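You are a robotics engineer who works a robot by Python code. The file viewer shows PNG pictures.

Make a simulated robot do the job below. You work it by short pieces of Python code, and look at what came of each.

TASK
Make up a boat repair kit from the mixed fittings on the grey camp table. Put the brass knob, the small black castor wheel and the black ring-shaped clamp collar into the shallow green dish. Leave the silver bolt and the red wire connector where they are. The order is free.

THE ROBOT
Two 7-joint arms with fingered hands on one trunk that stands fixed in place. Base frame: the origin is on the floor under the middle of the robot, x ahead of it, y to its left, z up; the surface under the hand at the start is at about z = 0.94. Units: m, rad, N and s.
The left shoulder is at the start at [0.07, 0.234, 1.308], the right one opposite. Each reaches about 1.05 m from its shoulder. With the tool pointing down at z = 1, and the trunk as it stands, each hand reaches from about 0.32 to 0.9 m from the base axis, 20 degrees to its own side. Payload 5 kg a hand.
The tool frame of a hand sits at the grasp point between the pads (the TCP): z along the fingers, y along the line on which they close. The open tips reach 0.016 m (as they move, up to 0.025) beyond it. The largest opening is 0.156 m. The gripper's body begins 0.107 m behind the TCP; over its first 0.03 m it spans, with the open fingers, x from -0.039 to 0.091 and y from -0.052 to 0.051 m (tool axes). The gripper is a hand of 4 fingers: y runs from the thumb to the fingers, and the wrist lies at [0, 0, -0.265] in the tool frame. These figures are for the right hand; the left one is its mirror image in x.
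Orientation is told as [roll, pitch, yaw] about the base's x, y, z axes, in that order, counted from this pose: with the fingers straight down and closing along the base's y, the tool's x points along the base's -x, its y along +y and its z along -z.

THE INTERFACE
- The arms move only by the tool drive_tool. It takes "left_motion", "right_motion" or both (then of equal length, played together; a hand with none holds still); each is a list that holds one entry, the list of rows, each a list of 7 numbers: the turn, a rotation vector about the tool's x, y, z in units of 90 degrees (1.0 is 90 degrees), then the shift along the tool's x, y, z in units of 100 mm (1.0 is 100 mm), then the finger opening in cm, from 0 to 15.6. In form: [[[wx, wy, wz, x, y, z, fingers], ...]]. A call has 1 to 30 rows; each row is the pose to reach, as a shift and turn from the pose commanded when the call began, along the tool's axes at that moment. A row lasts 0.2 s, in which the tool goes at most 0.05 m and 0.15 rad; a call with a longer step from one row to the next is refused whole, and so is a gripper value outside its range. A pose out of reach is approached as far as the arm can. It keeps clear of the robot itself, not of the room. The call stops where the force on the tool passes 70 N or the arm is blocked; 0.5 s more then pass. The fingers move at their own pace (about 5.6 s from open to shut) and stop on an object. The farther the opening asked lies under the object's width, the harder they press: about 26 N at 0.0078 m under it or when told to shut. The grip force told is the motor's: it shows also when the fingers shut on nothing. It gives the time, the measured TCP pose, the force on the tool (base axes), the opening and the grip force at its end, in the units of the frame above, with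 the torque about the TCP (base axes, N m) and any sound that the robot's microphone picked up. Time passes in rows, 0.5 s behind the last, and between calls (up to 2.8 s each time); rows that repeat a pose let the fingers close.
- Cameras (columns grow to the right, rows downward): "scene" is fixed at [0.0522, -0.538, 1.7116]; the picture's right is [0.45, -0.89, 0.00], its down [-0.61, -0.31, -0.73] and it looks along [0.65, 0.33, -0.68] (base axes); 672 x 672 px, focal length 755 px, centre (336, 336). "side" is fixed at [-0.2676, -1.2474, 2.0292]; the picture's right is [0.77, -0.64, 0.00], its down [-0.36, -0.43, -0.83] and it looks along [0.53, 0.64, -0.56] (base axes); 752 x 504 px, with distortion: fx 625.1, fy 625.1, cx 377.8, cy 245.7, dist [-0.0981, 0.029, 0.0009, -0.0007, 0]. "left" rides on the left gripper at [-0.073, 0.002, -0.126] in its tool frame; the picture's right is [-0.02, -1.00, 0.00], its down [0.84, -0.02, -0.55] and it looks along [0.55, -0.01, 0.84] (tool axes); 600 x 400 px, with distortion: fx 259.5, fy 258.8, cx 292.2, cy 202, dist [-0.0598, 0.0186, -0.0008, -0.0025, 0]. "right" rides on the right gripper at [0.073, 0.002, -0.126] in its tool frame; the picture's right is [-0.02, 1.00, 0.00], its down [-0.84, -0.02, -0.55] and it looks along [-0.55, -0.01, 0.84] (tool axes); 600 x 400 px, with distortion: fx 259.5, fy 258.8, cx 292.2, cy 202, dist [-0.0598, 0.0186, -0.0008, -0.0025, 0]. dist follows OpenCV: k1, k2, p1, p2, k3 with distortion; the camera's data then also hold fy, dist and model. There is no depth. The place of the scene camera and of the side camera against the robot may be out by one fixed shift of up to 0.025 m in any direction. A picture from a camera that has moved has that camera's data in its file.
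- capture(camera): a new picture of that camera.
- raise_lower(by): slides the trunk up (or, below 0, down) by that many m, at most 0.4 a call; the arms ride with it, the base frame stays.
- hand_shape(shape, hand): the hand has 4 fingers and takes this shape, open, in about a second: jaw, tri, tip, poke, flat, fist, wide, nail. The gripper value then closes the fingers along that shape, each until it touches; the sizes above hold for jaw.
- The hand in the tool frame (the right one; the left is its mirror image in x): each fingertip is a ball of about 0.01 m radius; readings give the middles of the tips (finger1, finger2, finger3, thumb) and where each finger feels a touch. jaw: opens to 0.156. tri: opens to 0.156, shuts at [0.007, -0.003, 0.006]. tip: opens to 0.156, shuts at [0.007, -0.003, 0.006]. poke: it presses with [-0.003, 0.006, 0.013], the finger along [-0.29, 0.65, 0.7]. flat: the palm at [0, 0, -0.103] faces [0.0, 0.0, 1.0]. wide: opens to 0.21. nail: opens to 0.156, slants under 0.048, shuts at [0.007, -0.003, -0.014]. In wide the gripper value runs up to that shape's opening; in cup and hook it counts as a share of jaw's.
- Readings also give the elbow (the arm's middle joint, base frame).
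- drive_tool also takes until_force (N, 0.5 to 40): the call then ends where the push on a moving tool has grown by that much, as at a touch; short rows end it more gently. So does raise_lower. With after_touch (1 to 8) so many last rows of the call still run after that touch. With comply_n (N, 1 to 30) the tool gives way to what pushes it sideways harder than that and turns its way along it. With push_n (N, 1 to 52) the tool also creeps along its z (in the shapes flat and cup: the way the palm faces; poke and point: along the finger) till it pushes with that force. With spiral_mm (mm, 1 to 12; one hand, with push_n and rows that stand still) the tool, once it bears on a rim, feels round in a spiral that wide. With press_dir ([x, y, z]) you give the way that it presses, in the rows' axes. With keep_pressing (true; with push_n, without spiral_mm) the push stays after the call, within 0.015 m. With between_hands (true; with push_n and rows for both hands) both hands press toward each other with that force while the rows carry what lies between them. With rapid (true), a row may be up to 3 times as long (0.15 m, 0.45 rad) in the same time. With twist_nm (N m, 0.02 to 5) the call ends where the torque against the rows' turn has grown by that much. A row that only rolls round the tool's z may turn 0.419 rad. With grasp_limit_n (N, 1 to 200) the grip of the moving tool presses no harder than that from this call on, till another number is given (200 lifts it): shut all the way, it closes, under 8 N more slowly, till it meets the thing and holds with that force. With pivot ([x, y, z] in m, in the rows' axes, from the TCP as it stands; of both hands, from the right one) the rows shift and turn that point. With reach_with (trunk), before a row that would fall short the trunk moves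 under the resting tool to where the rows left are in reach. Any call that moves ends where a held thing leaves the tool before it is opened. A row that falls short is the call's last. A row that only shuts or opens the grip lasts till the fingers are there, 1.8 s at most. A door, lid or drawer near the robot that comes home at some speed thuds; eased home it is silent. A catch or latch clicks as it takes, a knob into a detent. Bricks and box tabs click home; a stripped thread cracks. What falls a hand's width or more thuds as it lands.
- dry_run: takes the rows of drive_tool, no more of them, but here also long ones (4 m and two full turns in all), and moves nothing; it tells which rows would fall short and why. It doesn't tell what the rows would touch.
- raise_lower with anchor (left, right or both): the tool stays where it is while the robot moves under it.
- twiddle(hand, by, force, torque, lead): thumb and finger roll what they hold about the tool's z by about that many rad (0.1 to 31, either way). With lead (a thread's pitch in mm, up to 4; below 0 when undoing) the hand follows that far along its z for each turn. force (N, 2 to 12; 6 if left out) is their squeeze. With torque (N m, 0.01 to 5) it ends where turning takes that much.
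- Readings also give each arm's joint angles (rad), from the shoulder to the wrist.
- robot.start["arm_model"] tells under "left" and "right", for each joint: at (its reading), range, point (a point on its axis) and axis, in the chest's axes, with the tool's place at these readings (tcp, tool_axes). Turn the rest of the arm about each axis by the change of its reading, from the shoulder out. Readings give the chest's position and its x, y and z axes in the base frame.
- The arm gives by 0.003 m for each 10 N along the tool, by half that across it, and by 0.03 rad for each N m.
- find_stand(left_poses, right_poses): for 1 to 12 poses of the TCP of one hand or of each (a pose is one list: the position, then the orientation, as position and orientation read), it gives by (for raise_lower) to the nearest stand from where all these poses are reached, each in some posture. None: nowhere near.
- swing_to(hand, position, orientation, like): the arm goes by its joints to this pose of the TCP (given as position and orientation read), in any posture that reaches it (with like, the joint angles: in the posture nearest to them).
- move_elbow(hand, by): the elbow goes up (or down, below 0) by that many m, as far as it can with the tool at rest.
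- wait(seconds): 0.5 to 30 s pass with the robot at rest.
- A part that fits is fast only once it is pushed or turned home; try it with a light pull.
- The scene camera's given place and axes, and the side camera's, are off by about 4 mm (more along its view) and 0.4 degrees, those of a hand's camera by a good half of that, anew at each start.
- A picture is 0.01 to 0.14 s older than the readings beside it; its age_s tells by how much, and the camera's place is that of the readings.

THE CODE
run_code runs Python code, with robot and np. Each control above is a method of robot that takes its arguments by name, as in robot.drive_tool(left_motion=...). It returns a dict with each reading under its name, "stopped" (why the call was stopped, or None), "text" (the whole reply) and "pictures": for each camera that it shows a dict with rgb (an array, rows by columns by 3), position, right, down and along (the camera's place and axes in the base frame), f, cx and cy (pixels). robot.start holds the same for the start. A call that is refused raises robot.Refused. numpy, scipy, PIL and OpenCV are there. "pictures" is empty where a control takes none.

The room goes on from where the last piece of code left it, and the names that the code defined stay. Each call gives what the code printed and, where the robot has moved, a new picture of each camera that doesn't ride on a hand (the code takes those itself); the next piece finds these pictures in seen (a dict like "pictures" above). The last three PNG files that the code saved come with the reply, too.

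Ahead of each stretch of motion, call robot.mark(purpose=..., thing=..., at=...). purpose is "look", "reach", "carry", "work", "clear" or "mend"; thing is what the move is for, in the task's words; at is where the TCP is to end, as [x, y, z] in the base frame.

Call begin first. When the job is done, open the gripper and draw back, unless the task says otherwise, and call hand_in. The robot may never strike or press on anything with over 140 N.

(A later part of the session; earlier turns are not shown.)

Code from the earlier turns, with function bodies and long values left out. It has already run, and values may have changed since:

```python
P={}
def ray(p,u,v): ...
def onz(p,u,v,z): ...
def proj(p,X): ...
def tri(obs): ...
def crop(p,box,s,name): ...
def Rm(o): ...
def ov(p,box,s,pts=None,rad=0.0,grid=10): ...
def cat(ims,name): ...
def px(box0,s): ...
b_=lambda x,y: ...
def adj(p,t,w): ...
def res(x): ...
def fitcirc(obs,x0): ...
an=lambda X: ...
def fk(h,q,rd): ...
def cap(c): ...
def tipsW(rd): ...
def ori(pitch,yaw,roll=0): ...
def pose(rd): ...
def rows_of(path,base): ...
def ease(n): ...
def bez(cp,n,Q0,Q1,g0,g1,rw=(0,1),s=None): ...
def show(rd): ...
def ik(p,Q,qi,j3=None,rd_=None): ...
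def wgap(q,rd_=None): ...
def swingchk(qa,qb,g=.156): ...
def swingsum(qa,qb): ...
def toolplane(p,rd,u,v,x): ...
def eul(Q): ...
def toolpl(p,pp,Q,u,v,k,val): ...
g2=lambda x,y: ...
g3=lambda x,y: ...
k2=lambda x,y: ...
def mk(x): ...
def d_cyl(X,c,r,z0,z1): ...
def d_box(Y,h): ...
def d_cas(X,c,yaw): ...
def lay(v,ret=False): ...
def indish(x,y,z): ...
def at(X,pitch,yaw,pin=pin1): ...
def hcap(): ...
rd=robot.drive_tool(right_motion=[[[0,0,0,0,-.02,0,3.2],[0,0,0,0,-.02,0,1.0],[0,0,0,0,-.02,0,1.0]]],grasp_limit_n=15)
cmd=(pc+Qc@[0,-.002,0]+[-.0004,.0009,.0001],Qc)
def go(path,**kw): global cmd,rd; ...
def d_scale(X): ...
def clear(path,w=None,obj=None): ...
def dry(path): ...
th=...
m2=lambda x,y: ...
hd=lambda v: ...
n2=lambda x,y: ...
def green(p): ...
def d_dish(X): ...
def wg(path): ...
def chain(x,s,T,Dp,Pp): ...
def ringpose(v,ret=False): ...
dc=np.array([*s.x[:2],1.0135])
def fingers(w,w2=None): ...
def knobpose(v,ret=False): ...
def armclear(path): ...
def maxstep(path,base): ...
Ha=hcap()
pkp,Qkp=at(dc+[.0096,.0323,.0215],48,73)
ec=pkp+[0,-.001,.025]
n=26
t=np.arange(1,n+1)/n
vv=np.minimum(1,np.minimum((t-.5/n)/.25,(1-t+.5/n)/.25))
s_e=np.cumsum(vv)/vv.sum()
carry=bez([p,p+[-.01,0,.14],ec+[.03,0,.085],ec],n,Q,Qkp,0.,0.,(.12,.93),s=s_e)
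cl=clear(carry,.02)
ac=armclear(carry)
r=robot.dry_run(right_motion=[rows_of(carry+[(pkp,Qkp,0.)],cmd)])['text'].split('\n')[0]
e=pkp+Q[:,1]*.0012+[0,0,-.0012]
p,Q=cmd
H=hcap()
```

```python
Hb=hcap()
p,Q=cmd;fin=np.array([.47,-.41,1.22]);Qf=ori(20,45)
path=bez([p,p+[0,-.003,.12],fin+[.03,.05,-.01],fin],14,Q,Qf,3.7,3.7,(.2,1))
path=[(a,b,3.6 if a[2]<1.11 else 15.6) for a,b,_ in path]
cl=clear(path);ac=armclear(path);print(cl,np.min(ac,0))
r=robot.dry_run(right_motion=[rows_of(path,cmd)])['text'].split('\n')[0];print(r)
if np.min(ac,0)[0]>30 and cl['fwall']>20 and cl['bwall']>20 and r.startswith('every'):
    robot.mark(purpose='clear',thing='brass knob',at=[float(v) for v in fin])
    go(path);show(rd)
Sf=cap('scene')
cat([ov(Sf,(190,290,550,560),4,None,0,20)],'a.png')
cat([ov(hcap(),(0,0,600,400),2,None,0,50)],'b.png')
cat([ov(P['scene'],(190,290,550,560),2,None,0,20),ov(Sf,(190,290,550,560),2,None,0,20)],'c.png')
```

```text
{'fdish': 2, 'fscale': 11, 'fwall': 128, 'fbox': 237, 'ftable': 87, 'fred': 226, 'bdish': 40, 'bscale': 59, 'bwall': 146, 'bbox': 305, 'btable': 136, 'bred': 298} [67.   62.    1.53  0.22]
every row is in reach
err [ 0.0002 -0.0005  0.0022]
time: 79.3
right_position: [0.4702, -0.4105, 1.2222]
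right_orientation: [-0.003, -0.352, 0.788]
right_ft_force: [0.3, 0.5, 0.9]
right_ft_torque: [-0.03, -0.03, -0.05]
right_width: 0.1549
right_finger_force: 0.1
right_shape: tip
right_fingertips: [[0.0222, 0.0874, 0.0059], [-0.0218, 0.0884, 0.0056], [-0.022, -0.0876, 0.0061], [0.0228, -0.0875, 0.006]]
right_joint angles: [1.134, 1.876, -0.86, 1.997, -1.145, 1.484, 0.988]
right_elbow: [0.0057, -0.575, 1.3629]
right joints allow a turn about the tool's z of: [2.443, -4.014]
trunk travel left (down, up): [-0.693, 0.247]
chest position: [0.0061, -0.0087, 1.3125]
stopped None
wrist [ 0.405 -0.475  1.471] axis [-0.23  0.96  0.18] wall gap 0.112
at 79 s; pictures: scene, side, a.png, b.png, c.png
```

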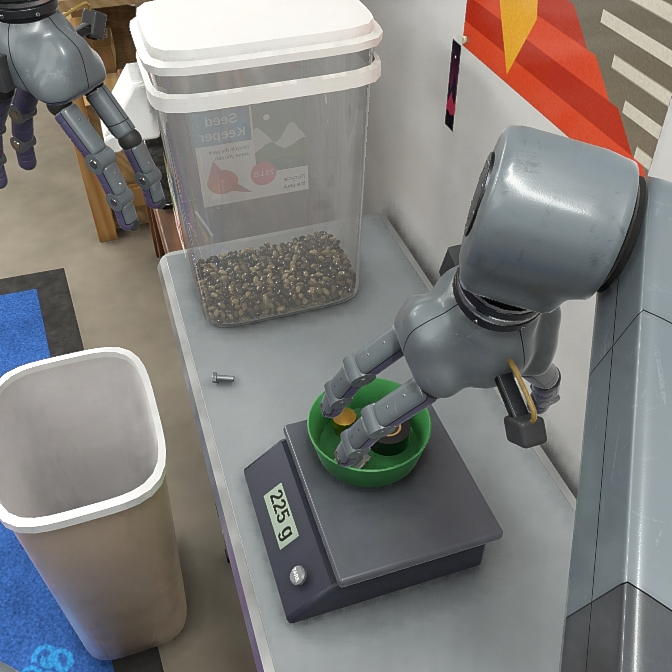

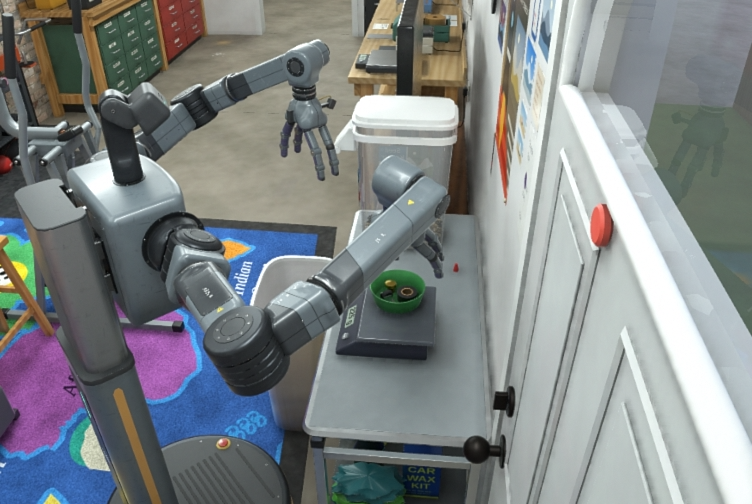

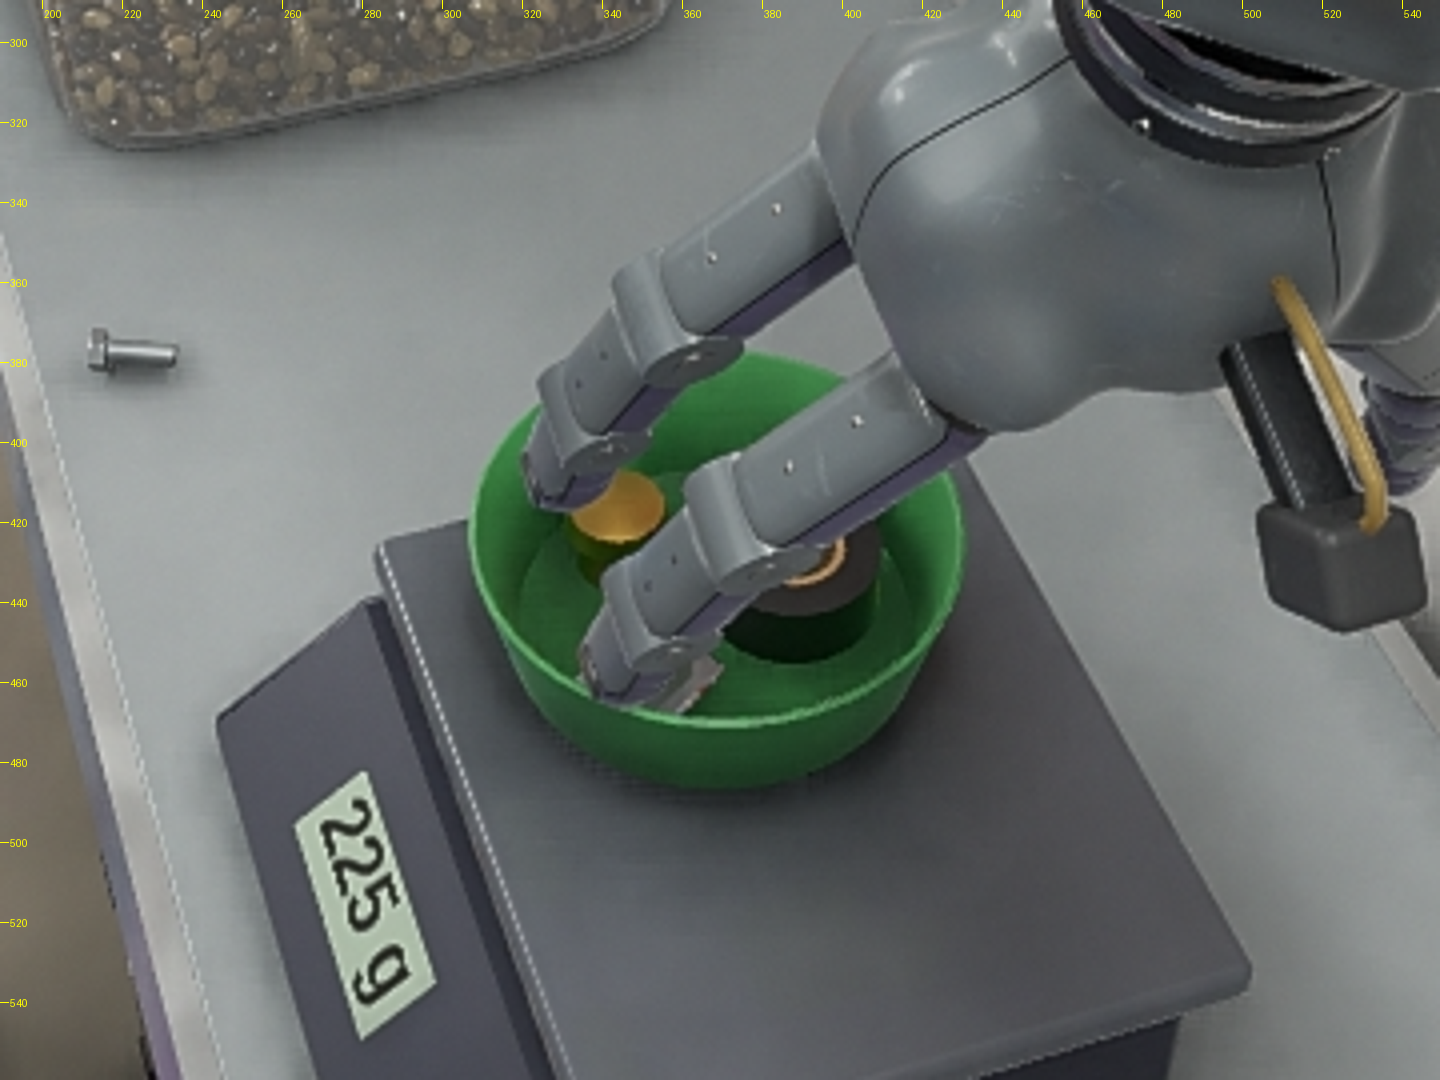

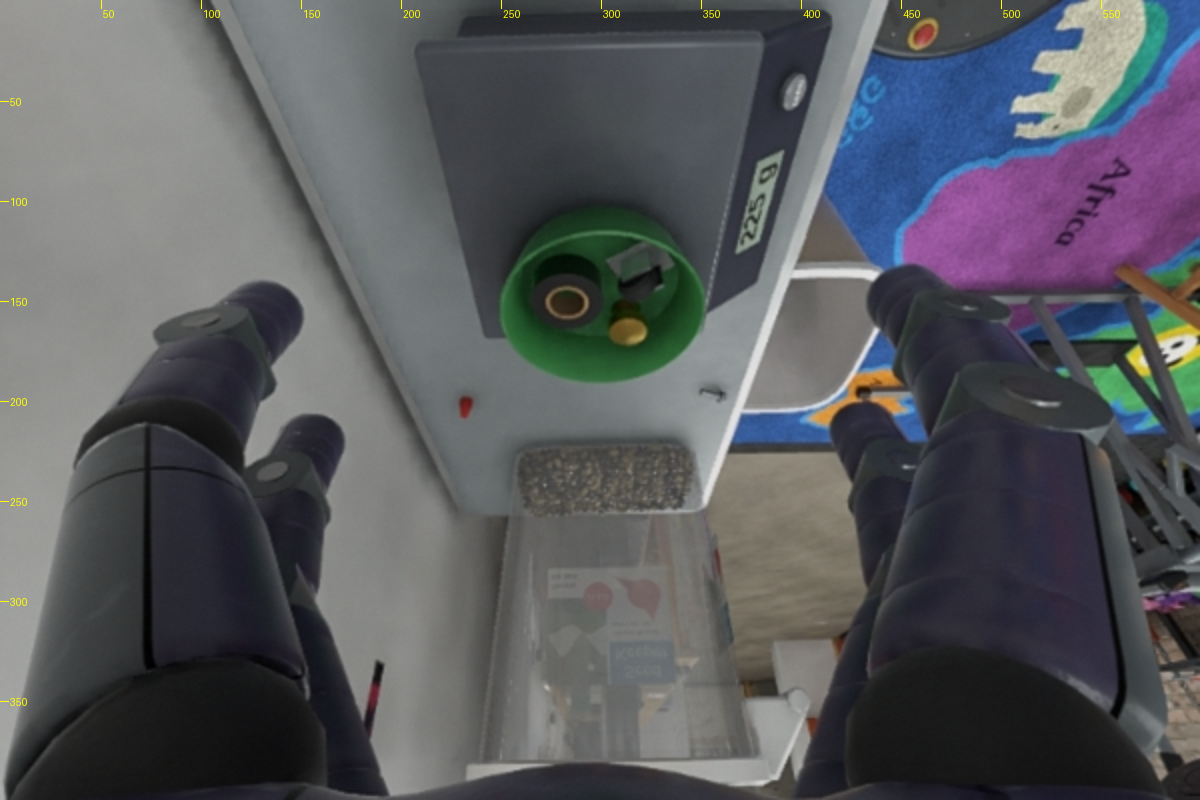

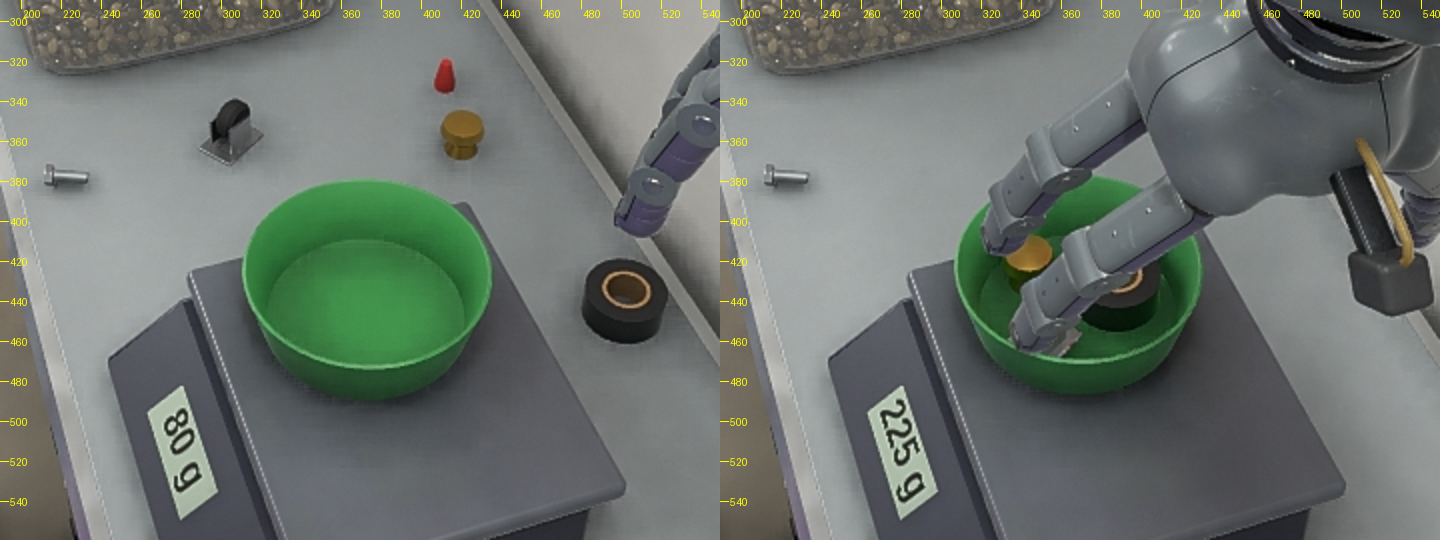

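Request:
hand_in()

```text
Handed in.
```

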